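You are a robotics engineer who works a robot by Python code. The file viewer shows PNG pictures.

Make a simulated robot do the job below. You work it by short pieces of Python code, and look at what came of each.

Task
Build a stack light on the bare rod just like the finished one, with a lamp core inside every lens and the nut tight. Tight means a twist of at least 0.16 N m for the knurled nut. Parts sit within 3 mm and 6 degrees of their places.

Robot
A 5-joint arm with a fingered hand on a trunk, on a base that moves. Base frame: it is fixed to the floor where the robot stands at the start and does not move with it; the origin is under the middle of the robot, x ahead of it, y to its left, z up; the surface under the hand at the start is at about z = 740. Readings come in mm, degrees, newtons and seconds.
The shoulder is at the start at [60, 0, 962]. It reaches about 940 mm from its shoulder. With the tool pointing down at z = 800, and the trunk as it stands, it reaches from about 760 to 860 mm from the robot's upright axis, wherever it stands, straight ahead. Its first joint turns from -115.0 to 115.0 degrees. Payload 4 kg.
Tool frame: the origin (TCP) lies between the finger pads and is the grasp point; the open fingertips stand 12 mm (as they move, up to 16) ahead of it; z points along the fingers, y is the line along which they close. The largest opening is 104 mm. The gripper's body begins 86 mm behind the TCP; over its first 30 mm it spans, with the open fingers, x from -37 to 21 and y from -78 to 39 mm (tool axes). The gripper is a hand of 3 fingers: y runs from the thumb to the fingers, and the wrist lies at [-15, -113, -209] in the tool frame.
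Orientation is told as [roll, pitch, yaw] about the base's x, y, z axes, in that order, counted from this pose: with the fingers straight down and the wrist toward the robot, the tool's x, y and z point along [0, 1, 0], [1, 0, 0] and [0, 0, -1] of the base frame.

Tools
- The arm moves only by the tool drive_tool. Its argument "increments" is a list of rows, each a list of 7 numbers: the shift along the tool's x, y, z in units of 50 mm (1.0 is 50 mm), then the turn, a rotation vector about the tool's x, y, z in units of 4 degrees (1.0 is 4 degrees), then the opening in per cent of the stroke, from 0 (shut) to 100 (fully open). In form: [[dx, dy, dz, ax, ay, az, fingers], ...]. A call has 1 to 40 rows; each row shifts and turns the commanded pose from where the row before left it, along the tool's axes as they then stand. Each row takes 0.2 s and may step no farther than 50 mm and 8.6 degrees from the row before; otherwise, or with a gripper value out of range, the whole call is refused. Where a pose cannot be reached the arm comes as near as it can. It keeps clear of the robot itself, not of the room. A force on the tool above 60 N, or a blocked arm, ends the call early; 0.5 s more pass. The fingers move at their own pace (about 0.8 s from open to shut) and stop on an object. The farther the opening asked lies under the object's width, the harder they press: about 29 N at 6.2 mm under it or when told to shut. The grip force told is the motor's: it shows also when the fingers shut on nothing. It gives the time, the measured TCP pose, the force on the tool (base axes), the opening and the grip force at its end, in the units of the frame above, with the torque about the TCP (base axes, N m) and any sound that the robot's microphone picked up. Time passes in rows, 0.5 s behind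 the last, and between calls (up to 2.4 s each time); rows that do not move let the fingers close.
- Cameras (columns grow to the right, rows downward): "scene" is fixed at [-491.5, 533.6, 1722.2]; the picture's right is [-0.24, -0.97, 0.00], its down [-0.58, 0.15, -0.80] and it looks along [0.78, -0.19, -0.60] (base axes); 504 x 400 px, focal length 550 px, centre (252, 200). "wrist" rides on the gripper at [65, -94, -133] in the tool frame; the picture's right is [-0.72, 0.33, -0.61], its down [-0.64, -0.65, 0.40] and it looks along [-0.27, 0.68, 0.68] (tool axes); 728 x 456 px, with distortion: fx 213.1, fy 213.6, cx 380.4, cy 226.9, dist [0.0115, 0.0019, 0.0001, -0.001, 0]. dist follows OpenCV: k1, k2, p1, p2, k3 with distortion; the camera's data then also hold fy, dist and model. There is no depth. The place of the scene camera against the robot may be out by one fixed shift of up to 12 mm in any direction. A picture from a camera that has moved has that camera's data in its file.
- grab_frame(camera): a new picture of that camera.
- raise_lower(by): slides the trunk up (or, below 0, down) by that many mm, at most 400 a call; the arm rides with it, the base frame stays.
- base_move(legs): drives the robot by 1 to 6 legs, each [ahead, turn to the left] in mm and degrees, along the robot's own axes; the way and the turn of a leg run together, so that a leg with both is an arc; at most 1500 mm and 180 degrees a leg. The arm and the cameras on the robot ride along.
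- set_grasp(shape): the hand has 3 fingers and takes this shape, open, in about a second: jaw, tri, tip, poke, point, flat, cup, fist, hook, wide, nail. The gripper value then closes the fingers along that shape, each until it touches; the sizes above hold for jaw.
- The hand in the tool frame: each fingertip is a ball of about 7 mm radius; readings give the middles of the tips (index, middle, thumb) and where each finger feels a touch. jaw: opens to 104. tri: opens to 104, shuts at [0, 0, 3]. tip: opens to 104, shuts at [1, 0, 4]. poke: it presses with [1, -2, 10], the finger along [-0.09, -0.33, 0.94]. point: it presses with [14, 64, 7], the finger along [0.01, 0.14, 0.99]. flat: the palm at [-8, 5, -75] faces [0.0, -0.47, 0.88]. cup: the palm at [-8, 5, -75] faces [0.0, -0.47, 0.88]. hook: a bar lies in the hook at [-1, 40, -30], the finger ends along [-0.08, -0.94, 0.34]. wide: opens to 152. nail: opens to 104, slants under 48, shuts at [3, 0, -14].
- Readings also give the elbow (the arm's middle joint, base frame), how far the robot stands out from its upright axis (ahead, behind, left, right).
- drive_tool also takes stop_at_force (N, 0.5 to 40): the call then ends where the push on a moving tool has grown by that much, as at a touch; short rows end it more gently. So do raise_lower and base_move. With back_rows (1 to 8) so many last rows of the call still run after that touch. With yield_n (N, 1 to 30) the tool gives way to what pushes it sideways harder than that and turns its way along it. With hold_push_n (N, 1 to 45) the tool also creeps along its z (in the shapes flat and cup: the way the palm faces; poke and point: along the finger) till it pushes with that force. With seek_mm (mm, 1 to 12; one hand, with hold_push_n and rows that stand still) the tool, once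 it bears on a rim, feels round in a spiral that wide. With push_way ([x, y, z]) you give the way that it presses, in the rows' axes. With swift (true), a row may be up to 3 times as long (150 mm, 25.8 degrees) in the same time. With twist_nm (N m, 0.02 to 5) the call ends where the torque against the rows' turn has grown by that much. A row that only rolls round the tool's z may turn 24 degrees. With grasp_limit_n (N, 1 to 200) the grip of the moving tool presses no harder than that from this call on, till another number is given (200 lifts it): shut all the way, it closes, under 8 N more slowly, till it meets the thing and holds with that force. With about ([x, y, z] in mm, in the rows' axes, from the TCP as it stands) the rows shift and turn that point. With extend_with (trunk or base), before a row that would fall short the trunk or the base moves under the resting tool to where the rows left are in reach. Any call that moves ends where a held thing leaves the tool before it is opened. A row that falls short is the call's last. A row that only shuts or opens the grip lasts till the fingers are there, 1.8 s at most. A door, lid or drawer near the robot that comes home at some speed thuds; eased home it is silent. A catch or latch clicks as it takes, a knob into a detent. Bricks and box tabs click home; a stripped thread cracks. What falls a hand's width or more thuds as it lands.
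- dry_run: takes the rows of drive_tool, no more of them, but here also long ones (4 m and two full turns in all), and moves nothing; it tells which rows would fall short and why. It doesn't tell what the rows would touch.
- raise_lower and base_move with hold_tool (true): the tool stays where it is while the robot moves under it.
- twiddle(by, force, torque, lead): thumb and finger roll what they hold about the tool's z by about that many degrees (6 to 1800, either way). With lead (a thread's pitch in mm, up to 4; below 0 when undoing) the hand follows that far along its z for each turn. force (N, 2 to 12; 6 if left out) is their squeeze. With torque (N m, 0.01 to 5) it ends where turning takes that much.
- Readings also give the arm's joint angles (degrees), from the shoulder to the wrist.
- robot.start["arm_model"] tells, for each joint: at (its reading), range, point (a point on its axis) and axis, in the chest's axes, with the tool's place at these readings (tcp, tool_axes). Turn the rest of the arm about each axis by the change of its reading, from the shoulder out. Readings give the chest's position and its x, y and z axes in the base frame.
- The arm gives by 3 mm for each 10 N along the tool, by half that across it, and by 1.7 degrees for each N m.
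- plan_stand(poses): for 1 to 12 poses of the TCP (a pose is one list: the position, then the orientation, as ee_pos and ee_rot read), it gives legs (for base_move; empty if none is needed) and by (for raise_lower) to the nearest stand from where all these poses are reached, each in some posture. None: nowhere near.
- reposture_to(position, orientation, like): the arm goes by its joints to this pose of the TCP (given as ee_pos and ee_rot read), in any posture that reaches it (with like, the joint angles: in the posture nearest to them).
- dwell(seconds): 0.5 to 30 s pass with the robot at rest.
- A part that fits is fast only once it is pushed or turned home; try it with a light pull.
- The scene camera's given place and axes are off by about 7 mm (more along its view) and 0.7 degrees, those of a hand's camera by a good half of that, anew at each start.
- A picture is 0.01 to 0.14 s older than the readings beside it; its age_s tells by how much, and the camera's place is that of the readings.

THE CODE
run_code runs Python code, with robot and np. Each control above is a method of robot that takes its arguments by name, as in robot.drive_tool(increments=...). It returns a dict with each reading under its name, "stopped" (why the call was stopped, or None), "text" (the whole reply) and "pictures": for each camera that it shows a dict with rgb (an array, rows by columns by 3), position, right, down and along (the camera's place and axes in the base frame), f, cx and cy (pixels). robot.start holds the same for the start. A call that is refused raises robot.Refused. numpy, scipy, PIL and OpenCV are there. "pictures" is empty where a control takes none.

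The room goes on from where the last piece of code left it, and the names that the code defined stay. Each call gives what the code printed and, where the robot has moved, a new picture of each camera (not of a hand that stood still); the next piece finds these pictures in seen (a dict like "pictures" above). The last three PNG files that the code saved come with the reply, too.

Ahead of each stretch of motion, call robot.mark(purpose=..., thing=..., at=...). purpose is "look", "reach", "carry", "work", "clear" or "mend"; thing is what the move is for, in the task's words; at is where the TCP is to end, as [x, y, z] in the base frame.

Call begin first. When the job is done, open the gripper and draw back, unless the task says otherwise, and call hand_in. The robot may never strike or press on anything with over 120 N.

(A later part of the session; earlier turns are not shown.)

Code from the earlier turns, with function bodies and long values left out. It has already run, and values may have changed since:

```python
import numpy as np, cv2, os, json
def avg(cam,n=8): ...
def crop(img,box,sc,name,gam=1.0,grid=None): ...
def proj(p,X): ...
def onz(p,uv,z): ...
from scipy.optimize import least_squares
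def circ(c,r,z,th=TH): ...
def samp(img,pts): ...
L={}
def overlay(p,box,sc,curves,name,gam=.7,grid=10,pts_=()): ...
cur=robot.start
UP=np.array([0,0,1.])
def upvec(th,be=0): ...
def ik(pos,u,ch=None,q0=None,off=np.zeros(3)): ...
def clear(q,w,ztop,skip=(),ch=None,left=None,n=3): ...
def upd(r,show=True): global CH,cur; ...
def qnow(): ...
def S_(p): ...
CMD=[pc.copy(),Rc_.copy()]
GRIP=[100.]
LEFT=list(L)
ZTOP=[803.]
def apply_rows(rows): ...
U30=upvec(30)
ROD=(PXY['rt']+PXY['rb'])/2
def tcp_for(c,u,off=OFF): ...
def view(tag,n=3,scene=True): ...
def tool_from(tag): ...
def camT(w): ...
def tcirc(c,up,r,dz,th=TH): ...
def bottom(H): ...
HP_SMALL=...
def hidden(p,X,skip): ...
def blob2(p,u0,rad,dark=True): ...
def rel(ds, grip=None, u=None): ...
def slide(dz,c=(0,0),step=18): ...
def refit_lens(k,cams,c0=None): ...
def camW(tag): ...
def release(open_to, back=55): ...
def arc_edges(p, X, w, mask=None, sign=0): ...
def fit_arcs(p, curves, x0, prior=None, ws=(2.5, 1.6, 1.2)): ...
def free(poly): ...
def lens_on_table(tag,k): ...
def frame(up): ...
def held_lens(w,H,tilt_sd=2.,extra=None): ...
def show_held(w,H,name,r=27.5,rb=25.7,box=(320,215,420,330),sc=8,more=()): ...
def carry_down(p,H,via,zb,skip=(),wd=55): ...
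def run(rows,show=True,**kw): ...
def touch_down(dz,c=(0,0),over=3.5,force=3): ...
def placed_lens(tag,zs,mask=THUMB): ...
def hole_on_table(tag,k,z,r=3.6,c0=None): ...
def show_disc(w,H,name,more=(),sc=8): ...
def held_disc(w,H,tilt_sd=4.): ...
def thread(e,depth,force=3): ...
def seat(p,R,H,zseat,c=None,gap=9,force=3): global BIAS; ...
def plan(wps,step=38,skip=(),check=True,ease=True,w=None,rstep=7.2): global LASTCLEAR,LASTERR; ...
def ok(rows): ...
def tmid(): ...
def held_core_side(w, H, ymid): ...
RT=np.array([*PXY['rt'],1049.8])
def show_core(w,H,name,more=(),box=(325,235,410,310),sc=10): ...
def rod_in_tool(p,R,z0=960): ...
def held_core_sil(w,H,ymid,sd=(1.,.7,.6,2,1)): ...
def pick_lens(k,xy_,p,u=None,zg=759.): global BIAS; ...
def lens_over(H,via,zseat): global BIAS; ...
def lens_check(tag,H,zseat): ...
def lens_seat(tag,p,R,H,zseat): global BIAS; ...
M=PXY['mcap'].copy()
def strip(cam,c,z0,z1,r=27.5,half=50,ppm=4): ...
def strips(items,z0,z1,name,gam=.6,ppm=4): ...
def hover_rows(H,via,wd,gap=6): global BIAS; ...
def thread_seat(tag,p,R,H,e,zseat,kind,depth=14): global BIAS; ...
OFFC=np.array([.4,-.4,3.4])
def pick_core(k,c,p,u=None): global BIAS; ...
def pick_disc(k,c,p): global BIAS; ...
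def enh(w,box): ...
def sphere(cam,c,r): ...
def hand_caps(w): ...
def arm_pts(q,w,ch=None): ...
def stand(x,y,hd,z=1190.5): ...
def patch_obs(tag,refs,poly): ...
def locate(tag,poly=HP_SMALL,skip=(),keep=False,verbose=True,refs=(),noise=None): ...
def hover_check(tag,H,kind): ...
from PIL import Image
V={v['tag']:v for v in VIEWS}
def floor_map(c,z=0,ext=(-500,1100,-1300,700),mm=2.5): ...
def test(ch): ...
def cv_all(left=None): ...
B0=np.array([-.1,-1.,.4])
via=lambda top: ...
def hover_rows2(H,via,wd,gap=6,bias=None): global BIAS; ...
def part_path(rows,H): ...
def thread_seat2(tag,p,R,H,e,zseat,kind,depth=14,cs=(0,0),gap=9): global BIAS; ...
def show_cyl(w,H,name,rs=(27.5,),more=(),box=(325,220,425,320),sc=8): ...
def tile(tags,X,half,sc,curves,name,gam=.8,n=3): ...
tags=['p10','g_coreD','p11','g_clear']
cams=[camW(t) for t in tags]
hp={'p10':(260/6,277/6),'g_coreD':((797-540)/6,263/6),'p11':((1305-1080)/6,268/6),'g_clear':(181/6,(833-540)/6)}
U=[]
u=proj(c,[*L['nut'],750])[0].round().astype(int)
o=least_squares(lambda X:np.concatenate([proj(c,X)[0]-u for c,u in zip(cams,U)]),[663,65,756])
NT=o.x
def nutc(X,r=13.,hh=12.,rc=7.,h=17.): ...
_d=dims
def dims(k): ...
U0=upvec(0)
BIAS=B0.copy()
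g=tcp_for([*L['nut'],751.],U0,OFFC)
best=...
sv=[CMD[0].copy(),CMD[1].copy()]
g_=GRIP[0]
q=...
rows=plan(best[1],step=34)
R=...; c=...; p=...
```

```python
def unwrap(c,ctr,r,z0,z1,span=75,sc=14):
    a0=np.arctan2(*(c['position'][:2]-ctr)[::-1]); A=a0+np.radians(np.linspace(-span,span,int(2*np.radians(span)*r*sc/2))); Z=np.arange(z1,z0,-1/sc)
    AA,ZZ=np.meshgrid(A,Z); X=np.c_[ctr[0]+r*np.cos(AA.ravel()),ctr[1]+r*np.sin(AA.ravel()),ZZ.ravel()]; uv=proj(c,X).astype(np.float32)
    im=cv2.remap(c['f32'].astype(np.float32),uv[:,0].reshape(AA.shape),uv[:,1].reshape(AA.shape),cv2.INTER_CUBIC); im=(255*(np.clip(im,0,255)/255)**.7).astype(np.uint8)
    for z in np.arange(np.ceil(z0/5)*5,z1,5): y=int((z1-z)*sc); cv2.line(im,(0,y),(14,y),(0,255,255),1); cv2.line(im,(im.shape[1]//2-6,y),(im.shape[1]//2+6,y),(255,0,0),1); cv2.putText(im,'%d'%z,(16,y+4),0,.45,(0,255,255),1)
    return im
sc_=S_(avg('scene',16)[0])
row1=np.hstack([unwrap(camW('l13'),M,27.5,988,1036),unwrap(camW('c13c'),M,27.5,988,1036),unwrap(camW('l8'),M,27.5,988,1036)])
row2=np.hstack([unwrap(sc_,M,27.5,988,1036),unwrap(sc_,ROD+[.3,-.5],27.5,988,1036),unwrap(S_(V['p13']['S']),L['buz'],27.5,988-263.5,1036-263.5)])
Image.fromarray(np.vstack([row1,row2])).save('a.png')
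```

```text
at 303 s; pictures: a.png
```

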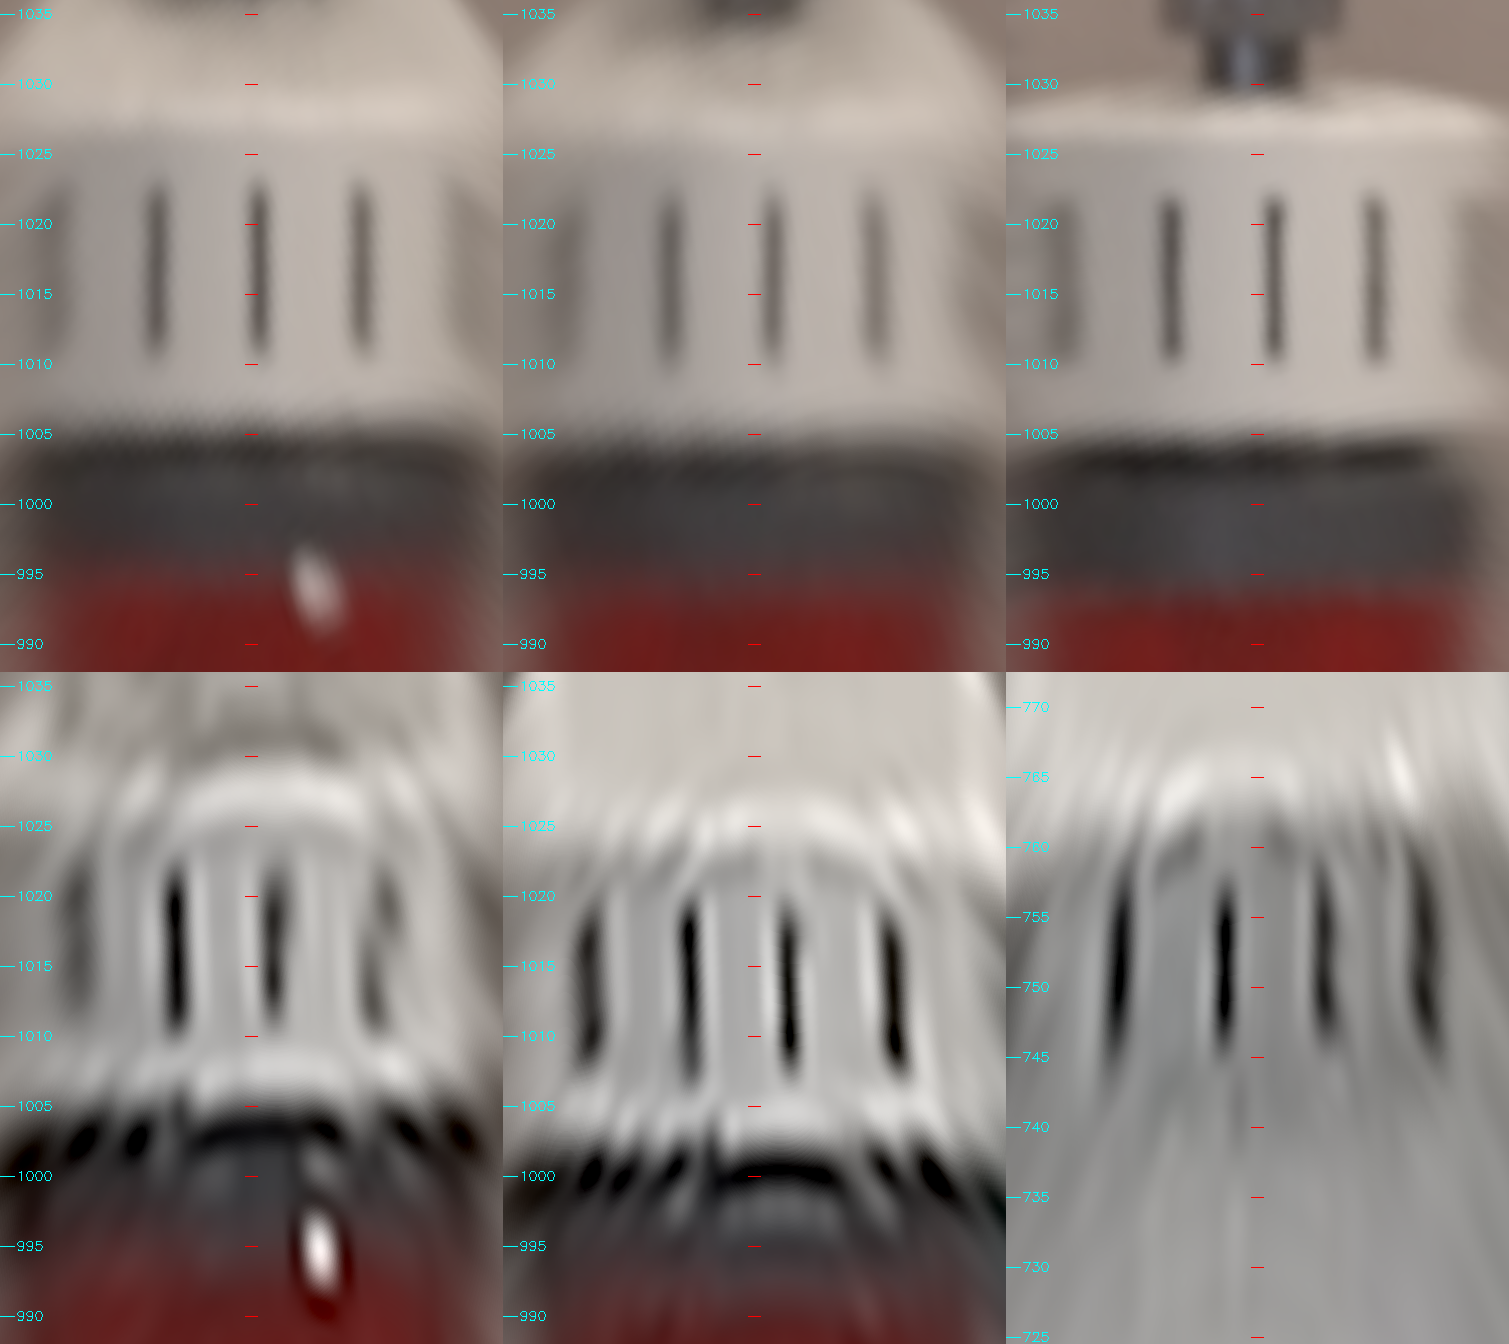

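```python
def unw(c,ctr,z0,z1,r=27.5): return unwrap(c,ctr,r,z0,z1,50,4.)
def unwrap2(c,ctr,z0,z1,r=27.5,span=50,sc=4.,wd=150):
    a0=np.arctan2(*(c['position'][:2]-ctr)[::-1]); A=a0+np.radians(np.linspace(-span,span,wd)); Z=np.arange(z1,z0,-1/sc)
    AA,ZZ=np.meshgrid(A,Z); X=np.c_[ctr[0]+r*np.cos(AA.ravel()),ctr[1]+r*np.sin(AA.ravel()),ZZ.ravel()]; uv=proj(c,X).astype(np.float32)
    uv[(X-c['position'])@c['along']<10]=-50
    src=c['f32'] if 'f32' in c else c['rgb']
    im=cv2.remap(src.astype(np.float32),uv[:,0].reshape(AA.shape),uv[:,1].reshape(AA.shape),cv2.INTER_CUBIC); im=(255*(np.clip(im,0,255)/255)**.55).astype(np.uint8)
    for z in list(np.arange(792,1001,40))+list(np.arange(800,1001,40))+[1003,1027]: y=int((z1-z)*sc); cv2.line(im,(wd//2-10,y),(wd//2+10,y),(0,255,255),1); cv2.putText(im,'%d'%z,(2,y+4),0,.4,(0,255,255),1)
    return im
s0=S_(robot.start['pictures']['scene'])
ims=[unwrap2(s0,M,770,1040),unwrap2(camW('p15'),M,770,1040),unwrap2(camW('l8'),M,770,1040),unwrap2(camW('p12'),M,770,1040),unwrap2(camW('p17'),M,770,1040),unwrap2(sc_,ROD,770,1040),unwrap2(camW('p15'),ROD,770,1040),unwrap2(camW('g_d3'),ROD,770,1040),unwrap2(camW('p12'),ROD,770,1040),unwrap2(camW('b1'),ROD,770,1040)]
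Image.fromarray(np.hstack(ims)).save('a.png')
```

```text
at 303 s; pictures: a.png
```

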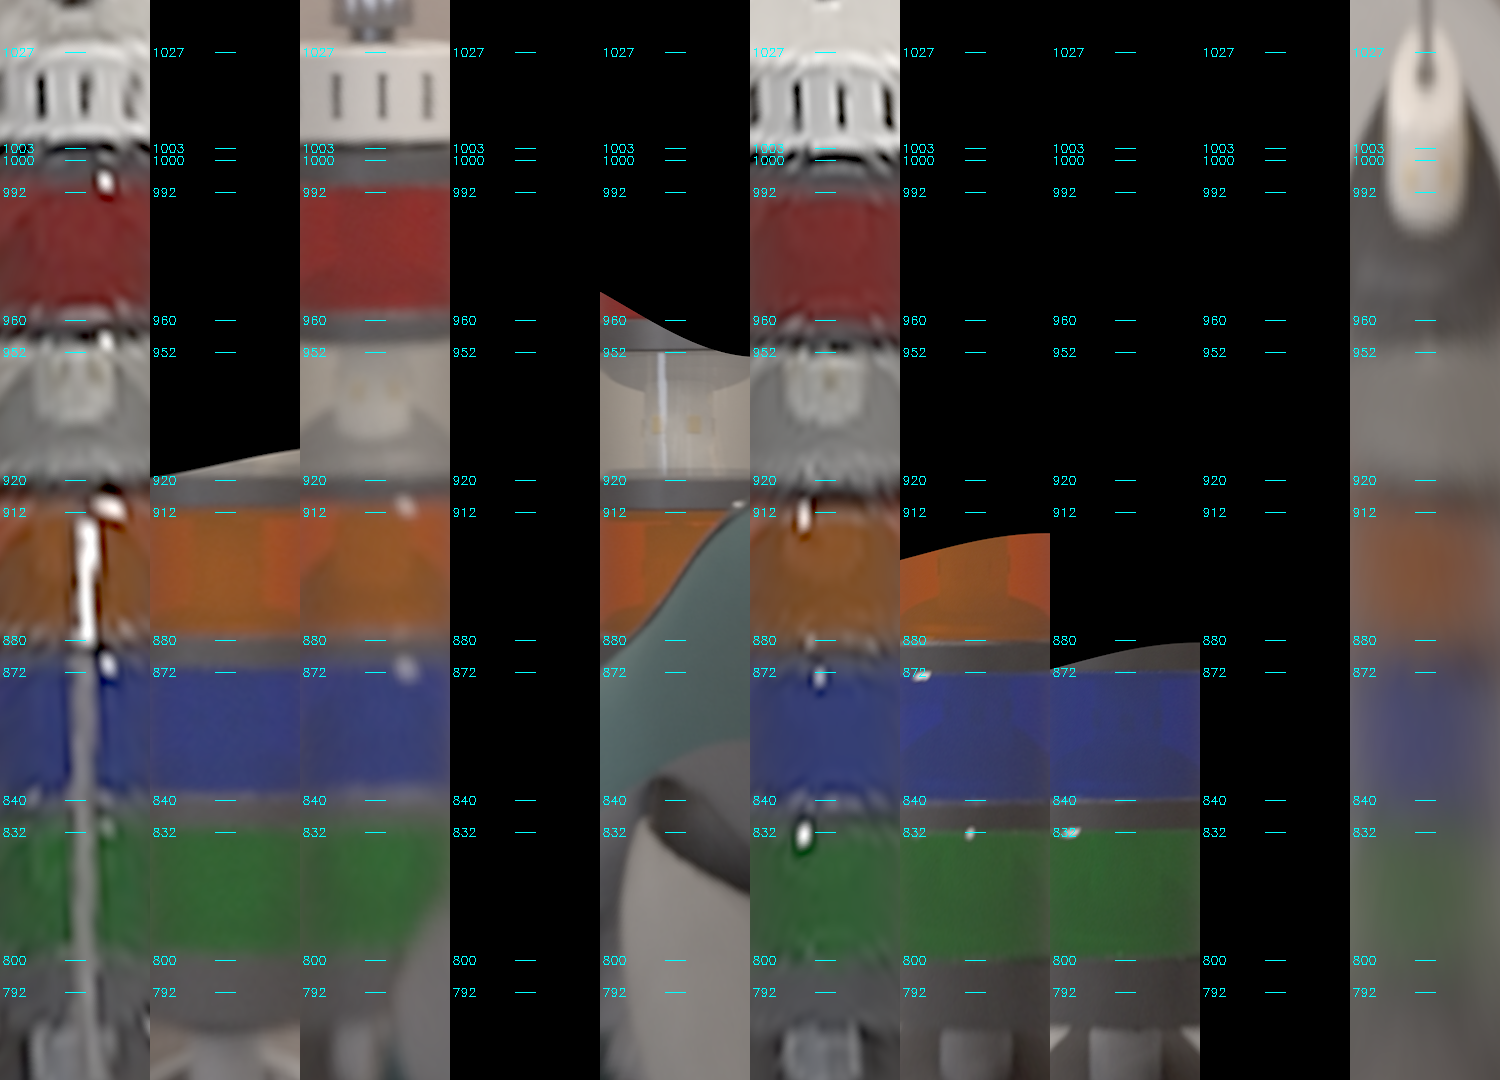

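```python
def nut_fit(c,top0,up,r=13.,hh=11.,mask=None,tilt=False):
    e1,e2=frame(up)
    def get(x): return top0+e1*x[0]+e2*x[1]
    def cv_(x):
        T=tcirc(get(x),up,x[2],0); return [(T,(lambda i,e:np.ones(len(i),bool)) if mask is None else (lambda i,e:mask(e)),0)]
    x,e,n=fit_arcs(c,cv_,[0,0,r],lambda x:np.array([(x[2]-r)/.3]),ws=(2.5,1.5,1.2))
    return get(x),x[2],e,n
c=camW('p17')
t_,r_,e_,n_=nut_fit(c,np.array([*L['nut'],756.]),UP,12.7,mask=lambda e:e[:,1]<287); print(t_,r_,e_,n_)
ce=enh(c,(340,258,372,290))
overlay(ce,(330,250,380,300),18,nutc(t_,r_,11,7.5,16),'a.png',1,10)
for t in ['p10','g_coreD','p11']:
    print(t,nut_fit(camW(t),np.array([*L['nut'],756.]),UP,12.7))
```

```text
[661.73  64.39 756.  ] 12.852962920567812 0.16826988775162302 [60]
p10 (array([661.99,  65.63, 756.  ]), np.float64(13.503330358586005), np.float64(0.298898924123152), [63])
g_coreD (array([662.83,  65.48, 756.  ]), np.float64(13.47811081221097), np.float64(0.32626645795705167), [61])
p11 (array([663.3 ,  64.98, 756.  ]), np.float64(13.235385220070269), np.float64(0.3289463521276214), [58])
at 303 s; pictures: a.png
```

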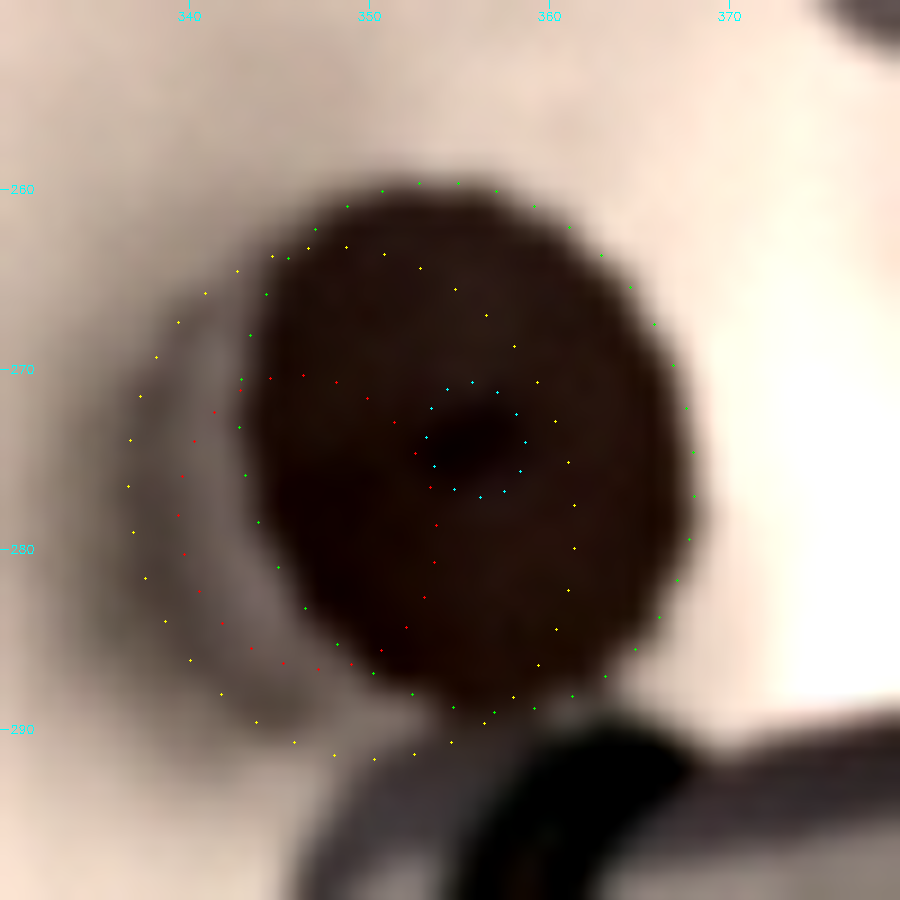

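```python
nc=t_[:2]; BIAS=.5*(CMD[0]-p)+.5*B0
g=tcp_for([*nc,751.3],U0,np.array([.3,0,3.5]))
rows=plan([(g+[0,0,10],U0,None),(g,U0,None)],step=8,skip=('nut',))
run(rows)
w,s_=view('p18',n=6,scene=False); p,R=locate('p18',HP_SMALL); c=camW('p18')
t_,r_,e_,n_=nut_fit(c,np.array([*nc,756.]),UP,12.8,mask=lambda e:e[:,1]<282); print(t_,r_,e_,n_,'in tool',R.T@(t_-p),'up',R.T@UP,p,CMD[0]-p,cur['fingertips'])
overlay(c,(340,235,410,305),13,nutc(t_,r_,11,7.5,16),'a.png',.6,10)
```

```text
rows 6 ikerr 0.00 clear [(20, 'model', 'palm', 0.0), (20, 'stack', 'cam', 0.2), (24, 'mfl', 'f1', 1.0)]
t 304.6 pos [662.5, 64.5, 755.5] [0.1, 0.2, 27.1] F [0.4, -0.1, 0.4] T [0.0, -0.02, -0.01] open 40.4 ff 0.1 touch None    cmd-meas [-0.61  0.08 -0.25]
  locate p18 d [0. 0. 0. 0. 0. 0.] marks [] [] rod 0 rms 0.00
[662.81  64.87 756.  ] 13.085492654270247 0.10578469414983074 [60] in tool [ 0.58  0.98 -1.13] up [ 0. -0. -1.] [662.2   63.9  754.87] [-0.3   0.68  0.38] [[0.1, 28.0, 4.2], [-8.7, -4.2, -47.3], [0.0, -28.2, 2.9]]
at 305 s; pictures: scene, wrist, a.png
```

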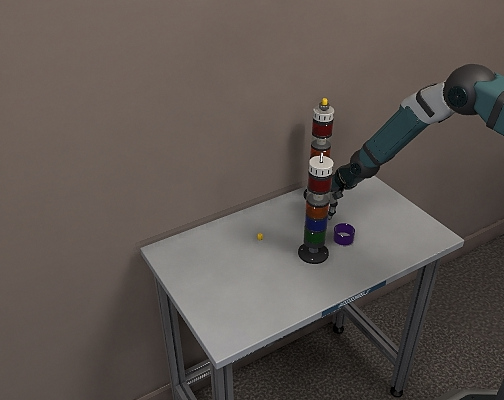

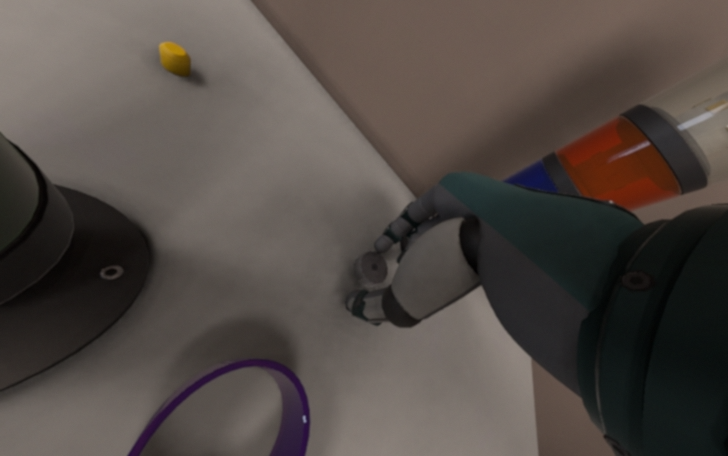

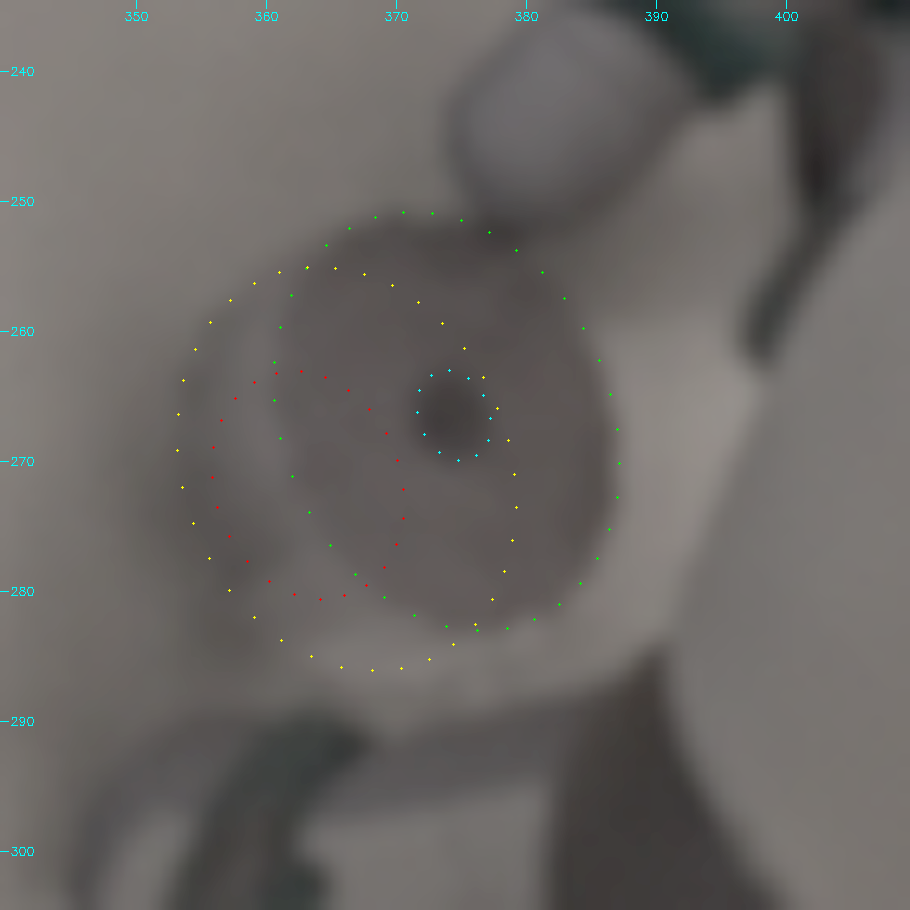

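```python
run([[0,0,0,0,0,0,0]],grasp_limit_n=7)
w,s_=view('g_nut',n=8,scene=False); p,R=locate('g_nut',HP_SMALL); c=camW('g_nut')
t2,r_,e_,n_=nut_fit(c,t_,UP,12.9,mask=lambda e:e[:,1]<280); print(t2,r_,e_,n_,'in tool',R.T@(t2-p),'up',R.T@UP,p,CMD[0]-p,cur['fingertips'],cur['touch'])
overlay(c,(340,235,410,305),13,nutc(t2,r_,11,7.5,16),'a.png',.6,10)
```

```text
t 306.1 pos [662.5, 64.4, 755.3] [0.1, 0.2, 27.1] F [-0.3, 0.1, -0.1] T [0.02, 0.03, -0.01] open 23.2 ff 7.2 touch [[-0.2, 11.8, 3.9], None, [1.3, -15.9, 2.5]]   ['mean force: [0.02, -0.12, 0.03]'] cmd-meas [-0.61  0.18 -0.05]
  locate g_nut d [0. 0. 0. 0. 0. 0.] marks [] [] rod 0 rms 0.00
[660.29  63.37 756.  ] 13.032315415557369 0.07907871839074344 [50] in tool [ 0.46 -1.86 -1.32] up [ 0. -0. -1.] [662.15  63.81 754.68] [-0.26  0.77  0.57] [[-0.5, 15.6, 3.6], [-9.2, -3.9, -51.6], [0.0, -21.3, 2.6]] [[-0.2, 11.8, 3.9], None, [1.3, -15.9, 2.5]]
at 306 s; pictures: scene, wrist, a.png
```

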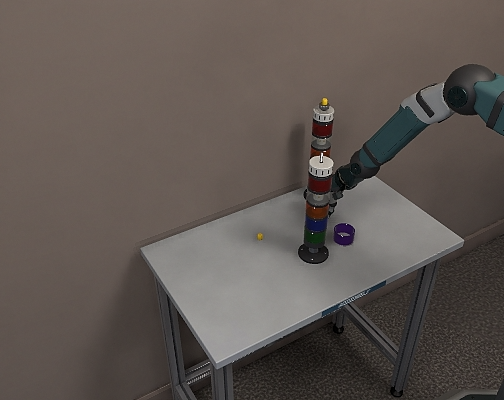

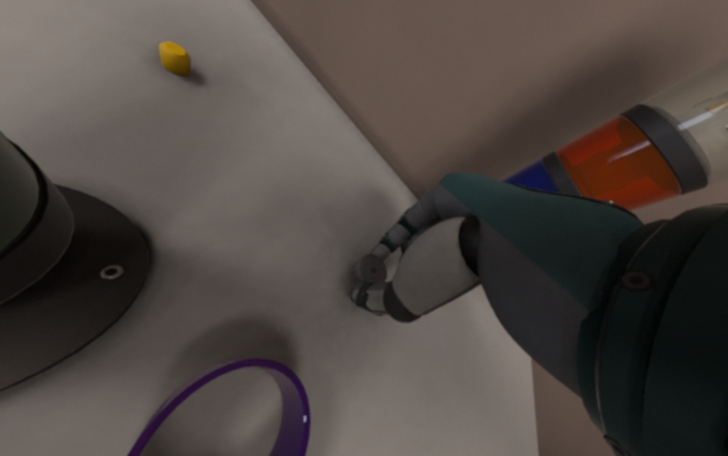

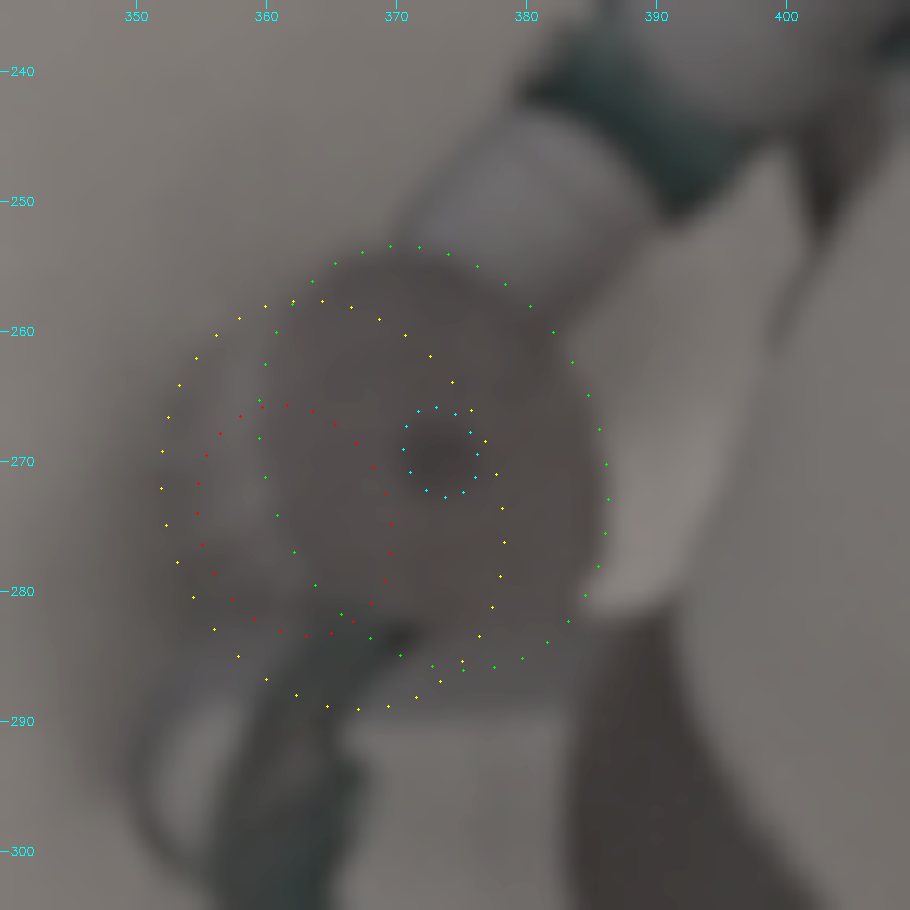

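```python
H=dict(top=R.T@(t2-p),up=R.T@UP,h=16.); LEFT.remove('nut'); print(H)
H['top']=H['top']+[0,.8,0]
rows,g=hover_rows2(H,lambda g:[(p+[0,-1,40],H['up'],None),([652,52,880],H['up'],None),([628,60,1000],H['up'],None),([580,96,1070],H['up'],None),([536,126,g[2]+13],H['up'],None)],28,gap=5)
part_path(rows,H)
robot.mark(purpose='carry',thing='knurled nut',at=[float(v) for v in g-[0,0,5]])
if ok(rows) and LASTCLEAR[0][0]>15:
    run(rows,grasp_limit_n=11)
    w,s_=view('n1',n=8); p,R=locate('n1',HP_SMALL); print(p,CMD[0]-p,cur['fingertips'],cur['touch'])
    t_,r_,e_,n_=nut_fit(camT(w),H['top'],H['up'],12.9,mask=lambda e:e[:,1]<279); print(t_,r_,e_,n_); H=dict(H,top=t_)
    e=p+R@bottom(H)-RT; print('bottom-tip',e,R@H['up'])
    def nutT(H): return [(tcirc(H['top'],H['up'],13,0),(0,255,0)),(tcirc(H['top'],H['up'],13,-11),(255,255,0)),(tcirc(H['top'],H['up'],2.7,0),(0,255,255)),(tcirc(H['top'],H['up'],7.5,-16),(255,0,0))]
    overlay(camT(w),(330,235,410,315),11,nutT(H)+rod_in_tool(p,R),'a.png',.7,10)
    Hw=dict(top=p+R@H['top'],up=R@H['up'])
    overlay(S_(s_),(302,128,342,172),20,[(X[::3],c_) for X,c_ in nutT(Hw)]+[(np.array([[*ROD,z] for z in np.arange(1026,1050,3.)]),(0,255,255))],'b.png',.8,10)
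```

```text
{'top': array([ 0.46, -1.86, -1.32]), 'up': array([ 0., -0., -1.]), 'h': 16.0}
rows 14 ikerr 0.00 clear [(19, 'stack', 'cam', 0.0), (21, 'model', 'palm', 0.03), (23, 'rod', 'th', 1.0), (29, 'mfl', 'f1', 0.0)]
[661.  65. 751.] 164 | [661.  63. 775.] 165 | [659.  59. 810.] 165 | [654.  53. 845.] 164 | [649.  52. 879.] 160 | [643.  53. 914.] 154 | [637.  56. 949.] 148 | [628.  60. 983.] 138 | [ 614.   68. 1014.] 122 | [ 596.   83. 1041.] 99 | [ 572.  100. 1058.] 69 | [ 544.  120. 1067.] 35 | [ 523.  133. 1066.] 10 | [ 514.  138. 1064.] 0 | [ 514.  138. 1060.] 0 | [ 514.  138. 1057.] 0 | [ 514.  138. 1055.] 0 | 
t 309.8 pos [515.4, 137.3, 1068.3] [0.2, 0.4, 40.0] F [-0.7, 0.0, -0.1] T [0.01, -0.04, 0.01] open 20.7 ff 10.7 touch [[0.3, 12.1, 4.1], None, [0.8, -14.8, 3.2]]    cmd-meas [ 0.07 -0.07  1.58]
  locate n1 d [ 0.06 -0.15  0.07 -0.02 -0.01 -0.01] marks ['s1', 's2'] [] rod 0 rms 0.62
[ 515.41  137.34 1068.12] [ 0.07 -0.11  1.76] [[-0.5, 15.6, 3.6], [-7.6, -2.8, -58.2], [0.0, -21.3, 2.6]] [[0.3, 12.1, 4.1], None, [0.8, -14.8, 3.2]]
[ 0.62 -1.84 -1.31] 12.830088956757592 0.25593323567613274 [46]
bottom-tip [-0.8  -1.27  3.65] [0. 0. 1.]
at 310 s; pictures: scene, wrist, a.png, b.png
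```

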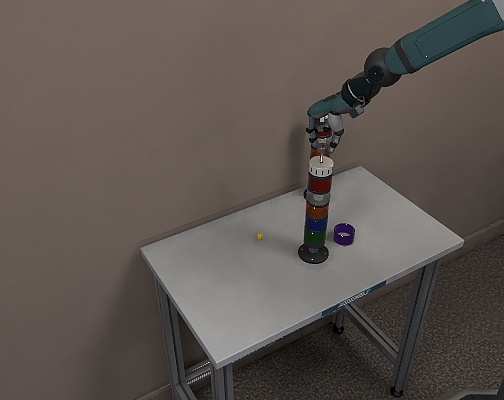

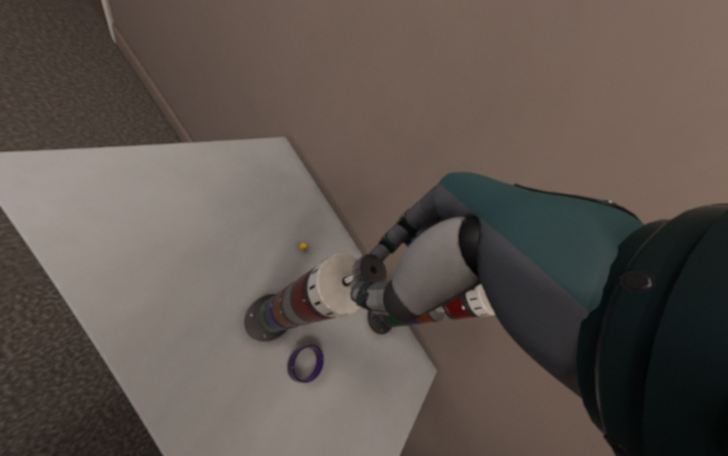

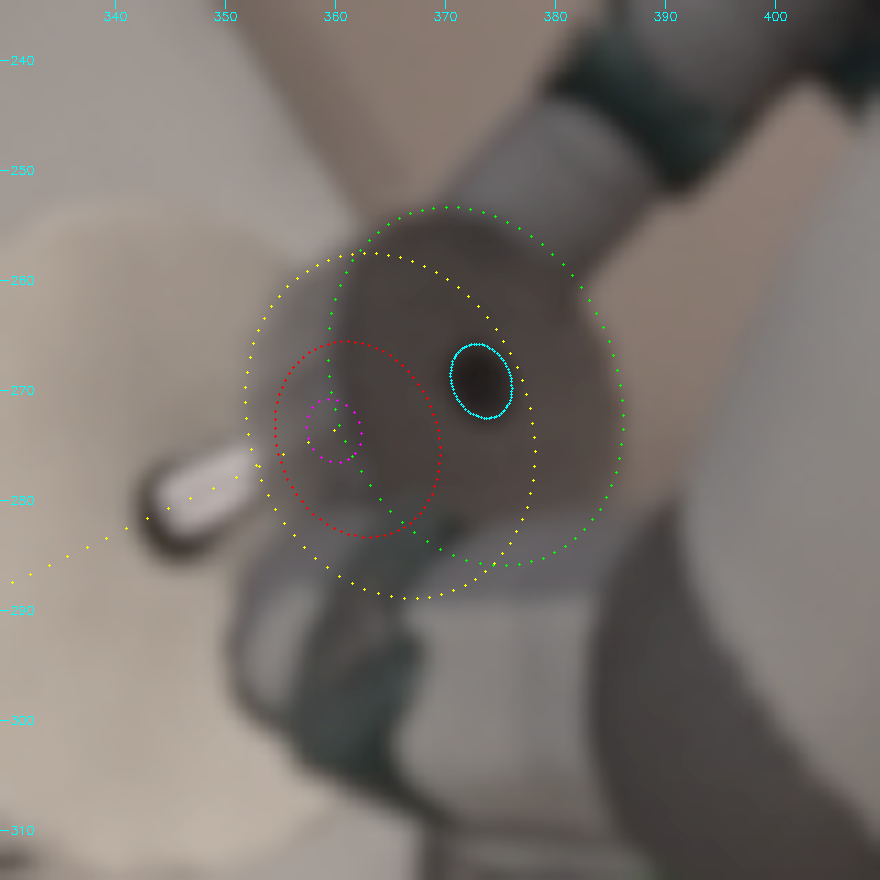

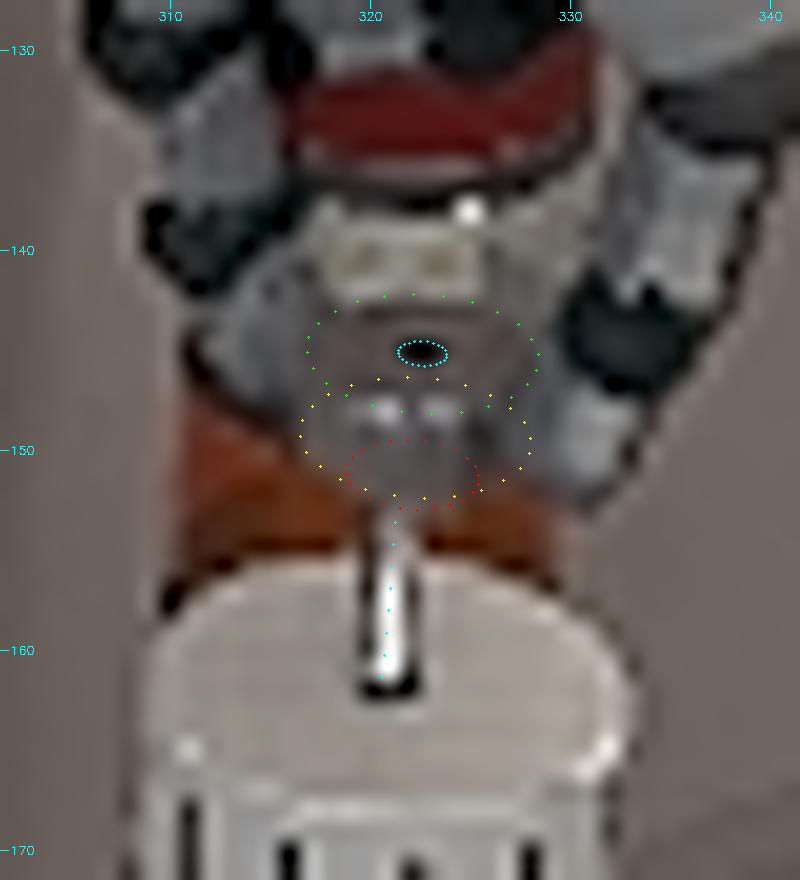

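```python
def lat_center(c,P0,P1,half,n=9,sign=1,dark=False):
    # lateral offset (mm along the image normal) of a bright/dark bar from the 3D line P0-P1
    out=[]
    for a in np.linspace(0,1,n):
        X=P0*(1-a)+P1*a; d=X-c['position']; nrm=np.cross(d,P1-P0); nrm/=np.linalg.norm(nrm)
        ts=np.linspace(-half,half,61); I=samp(c['f32'].astype(np.float32),proj(c,X+ts[:,None]*nrm)).mean(-1); out.append(I)
    return ts,np.mean(out,0),nrm
sc=S_(avg('scene',24)[0]); cw=camW('n1')
ts,I,nr=lat_center(sc,np.array([*RT[:2],1031.]),np.array([*RT[:2],1040.]),7); print('scene normal',nr); print(np.c_[ts,I][::3].round(1).T)
ts,I,nr2=lat_center(cw,np.array([*RT[:2],1028.5]),np.array([*RT[:2],1033.]),6); print('wrist normal',nr2); print(np.c_[ts,I][::3].round(1).T)
top=p+R@H['top']; u0=proj(sc,top)[0]; ub=blob2(sc,u0,2.6); print('scene hole',u0,ub,(onz(sc,ub,top[2])-top) if len(onz(sc,ub,top[2]))==3 else onz(sc,ub,top[2])-top[:2])
u0=proj(cw,top)[0]; ub=blob2(cw,u0,5); print('wrist hole',u0,ub,onz(cw,ub,top[2])[:2]-top[:2])
print('hole top',top,'RT',RT)
```

```text
scene normal [-0.37 -0.93  0.  ]
[[ -7.   -6.3  -5.6  -4.9  -4.2  -3.5  -2.8  -2.1  -1.4  -0.7   0.    0.7   1.4   2.1   2.8   3.5   4.2   4.9   5.6   6.3   7. ]
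 [124.1 125.4 125.2 120.7 109.3  94.   84.7  92.  119.7 154.2 176.8 173.2 149.4 122.2 107.8 109.4 119.1 128.2 132.  132.1 131.1]]
wrist normal [ 0.11 -0.99  0.  ]
[[ -6.   -5.4  -4.8  -4.2  -3.6  -3.   -2.4  -1.8  -1.2  -0.6   0.    0.6   1.2   1.8   2.4   3.    3.6   4.2   4.8   5.4   6. ]
 [102.8 101.7 100.2  98.4  98.4 105.  119.8 136.6 146.6 148.3 147.5 146.5 140.1 123.3 100.8  83.2  77.4  80.5  85.7  88.5  87.6]]
scene hole [322.63 145.19] [322.54 145.04] [ 0.68 -0.02  0.  ]
wrist hole [373.3  269.14] [372.95 269.15] [-0.34  0.07]
hole top [ 513.61  136.63 1069.45] RT [ 514.37  137.89 1049.8 ]
at 310 s; pictures: none, as the robot has not moved
```

```python
BIAS=CMD[0]-p; P1=p.copy()
c=np.array([.6,1.2,0])
r=run(rel([c-[0,0,z] for z in (0.3,1,2,3,4,5,6,7,8,9,10,11)]),stop_at_force=2.5)
w,s_=view('n2',n=8); p,R=locate('n2',HP_SMALL,refs=['n1']); print(p,CMD[0]-p,cur['fingertips'],cur['touch'])
t_,r_,e_,n_=nut_fit(camT(w),H['top'],H['up'],12.9,mask=lambda e:e[:,1]<279); print(t_,r_,e_,n_); H2=dict(H,top=t_)
e=p+R@bottom(H2)-RT; print('bottom-tip',e,R@H['up'])
overlay(camT(w),(330,235,410,315),11,nutT(H2)+rod_in_tool(p,R),'a.png',.7,10)
Hw=dict(top=p+R@H2['top'],up=R@H2['up'])
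overlay(S_(s_),(302,128,342,172),20,[(X[::3],c_) for X,c_ in nutT(Hw)]+[(np.array([[*ROD,z] for z in np.arange(1026,1050,3.)]),(0,255,255))],'b.png',.8,10)
```

```text
t 313.0 pos [515.3, 137.9, 1057.2] [0.2, 0.4, 40.0] F [1.7, 1.4, -0.9] T [0.04, -0.03, -0.02] open 20.6 ff 10.9 touch [[0.1, 12.0, 3.5], None, [1.2, -15.2, 3.0]] | STOP: stopped in row 12: the force on the tool changed by as much as was ask  cmd-meas [ 1.01 -0.44  2.28]
  locate n2 d [ 0.46 -0.18  0.17 -0.04 -0.05  0.01] marks ['s1', 's2'] ['cap', 'c1', 'purple'] rod 0 rms 0.54
[ 515.93  138.28 1058.5 ] [ 0.38 -0.83  0.99] [[-0.5, 15.6, 3.6], [-7.6, -2.8, -58.2], [0.5, -19.7, 3.2]] [[0.1, 12.0, 3.5], None, [1.2, -15.2, 3.0]]
[ 0.67 -1.21 -1.31] 12.570023231095924 0.22751316106814726 [49]
bottom-tip [ 0.19  0.12 -5.98] [0. 0. 1.]
at 313 s; pictures: scene, wrist, a.png, b.png
```

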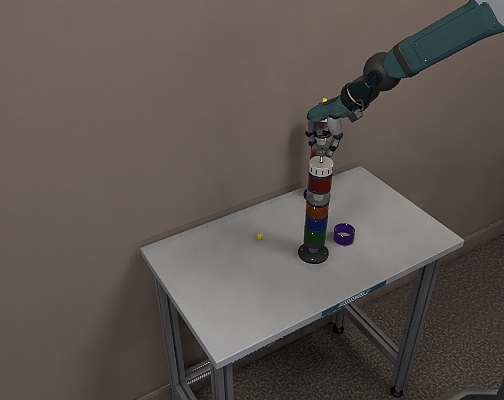

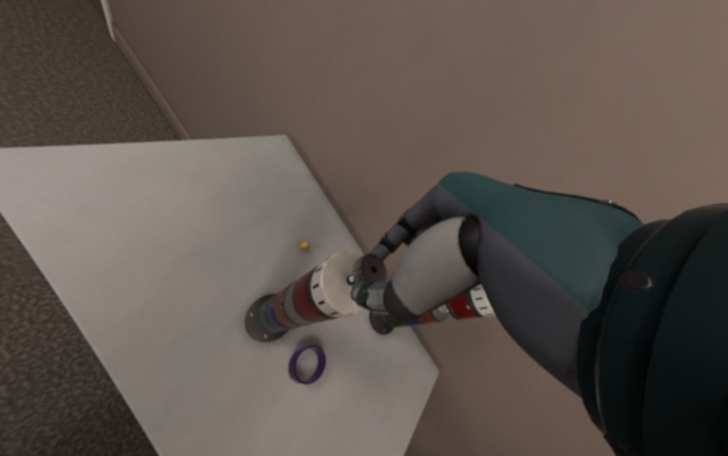

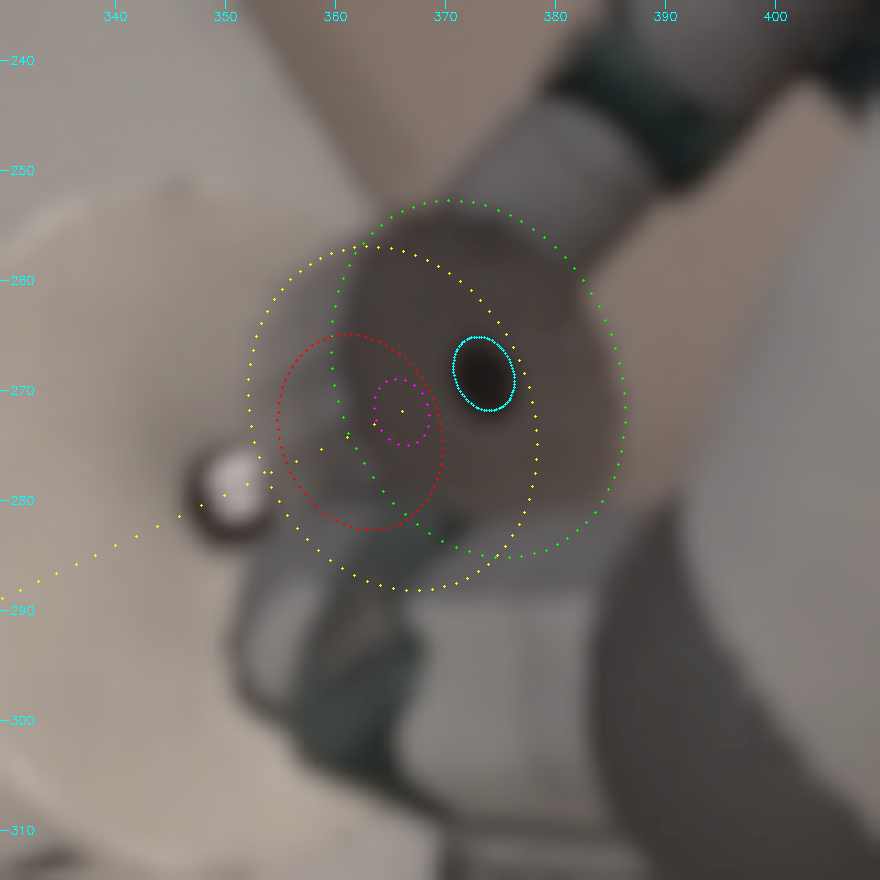

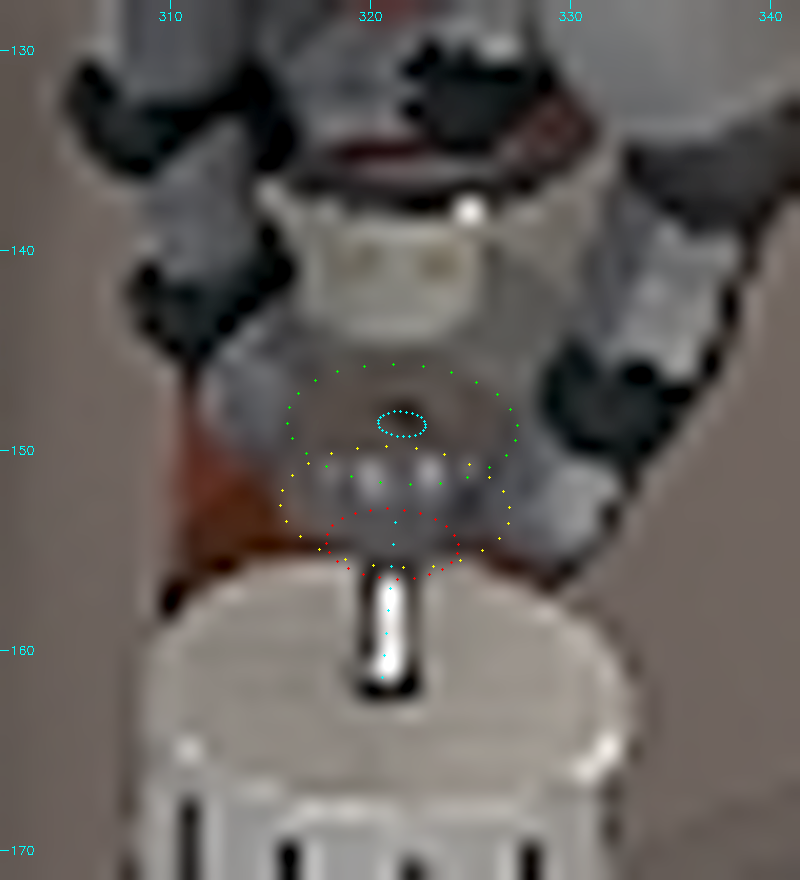

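```python
H=H2; P2=p.copy()
robot.mark(purpose='work',thing='knurled nut',at=[515.5,138.,1041.])
r=upd(robot.twiddle(by=720,force=6,torque=0.1,lead=1.0),False); print(r['text'])
def nut_look(tag,n=8):
    global NZ
    w,s_=view(tag,n=n); p,R=locate(tag,HP_SMALL,refs=['n2'],verbose=False); cw=camW(tag); sc=S_(s_)
    # height of the nut's top hole, on the rod's axis, from each camera
    zs=[]
    for c,rad in ((cw,4.5),(sc,2.4)):
        u0=proj(c,[*RT[:2],NZ])[0]; ub=blob2(c,u0,rad); o=least_squares(lambda z:proj(c,[*RT[:2],z[0]])[0]-ub,[NZ]); zs.append((round(o.x[0],2),o.fun.round(2)))
    print(tag,'tcp',p,'nut top z (wrist, scene)',zs,'rod in tool',R.T@(RT-p))
    return w,s_,p,R,cw,sc
NZ=1058.
w,s_,p,R,cw,sc=nut_look('n3')
def nut_pics(cw,sc,z):
    Hw=dict(top=np.array([*RT[:2],z]),up=UP)
    overlay(cw,(330,235,410,315),11,nutT(Hw),'a.png',.7,10); overlay(sc,(302,128,342,172),20,[(X[::3],c_) for X,c_ in nutT(Hw)],'b.png',.8,10)
nut_pics(cw,sc,NZ)
```

```text
t: 350.9
ee_pos: [515.3, 137.8, 1057.4]
ee_rot: [0.2, 0.4, 40.0]
force: [-0.2, 0.4, -0.4]
torque: [0.01, 0.01, 0.02]
opening: 26.1
finger_force: 0.0
shape: tip
fingertips: [[8.1, 20.3, 5.2], [-9.4, -3.3, -50.8], [-7.8, -21.9, 3.0]]
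joint angles: [65.5, 27.6, 0.0, 103.7, 0.0, 12.1, 0.3]
elbow: [216.1, -135.0, 1475.4]
trunk travel left (down, up): [-704.0, 286.0]
robot x, y, heading: [87.1, -316.3, 105.7]
stands out: [357.0, 286.0, 326.0, 582.0]
chest position: [89.6, -315.8, 1189.9]
chest axes: [[-0.2709, 0.9626, 0.0], [-0.9626, -0.2709, 0.0], [0.0, 0.0001, 1.0]]
fingers rolled: 718.0
strokes: 19
n3 tcp [ 515.41  137.28 1056.96] nut top z (wrist, scene) [(np.float64(1054.08), array([4.39, 9.3 ])), (np.float64(1057.62), array([-1.31, -0.11]))] rod in tool [ 1.11 -0.36  7.16]
at 351 s; pictures: scene, wrist, a.png, b.png
```

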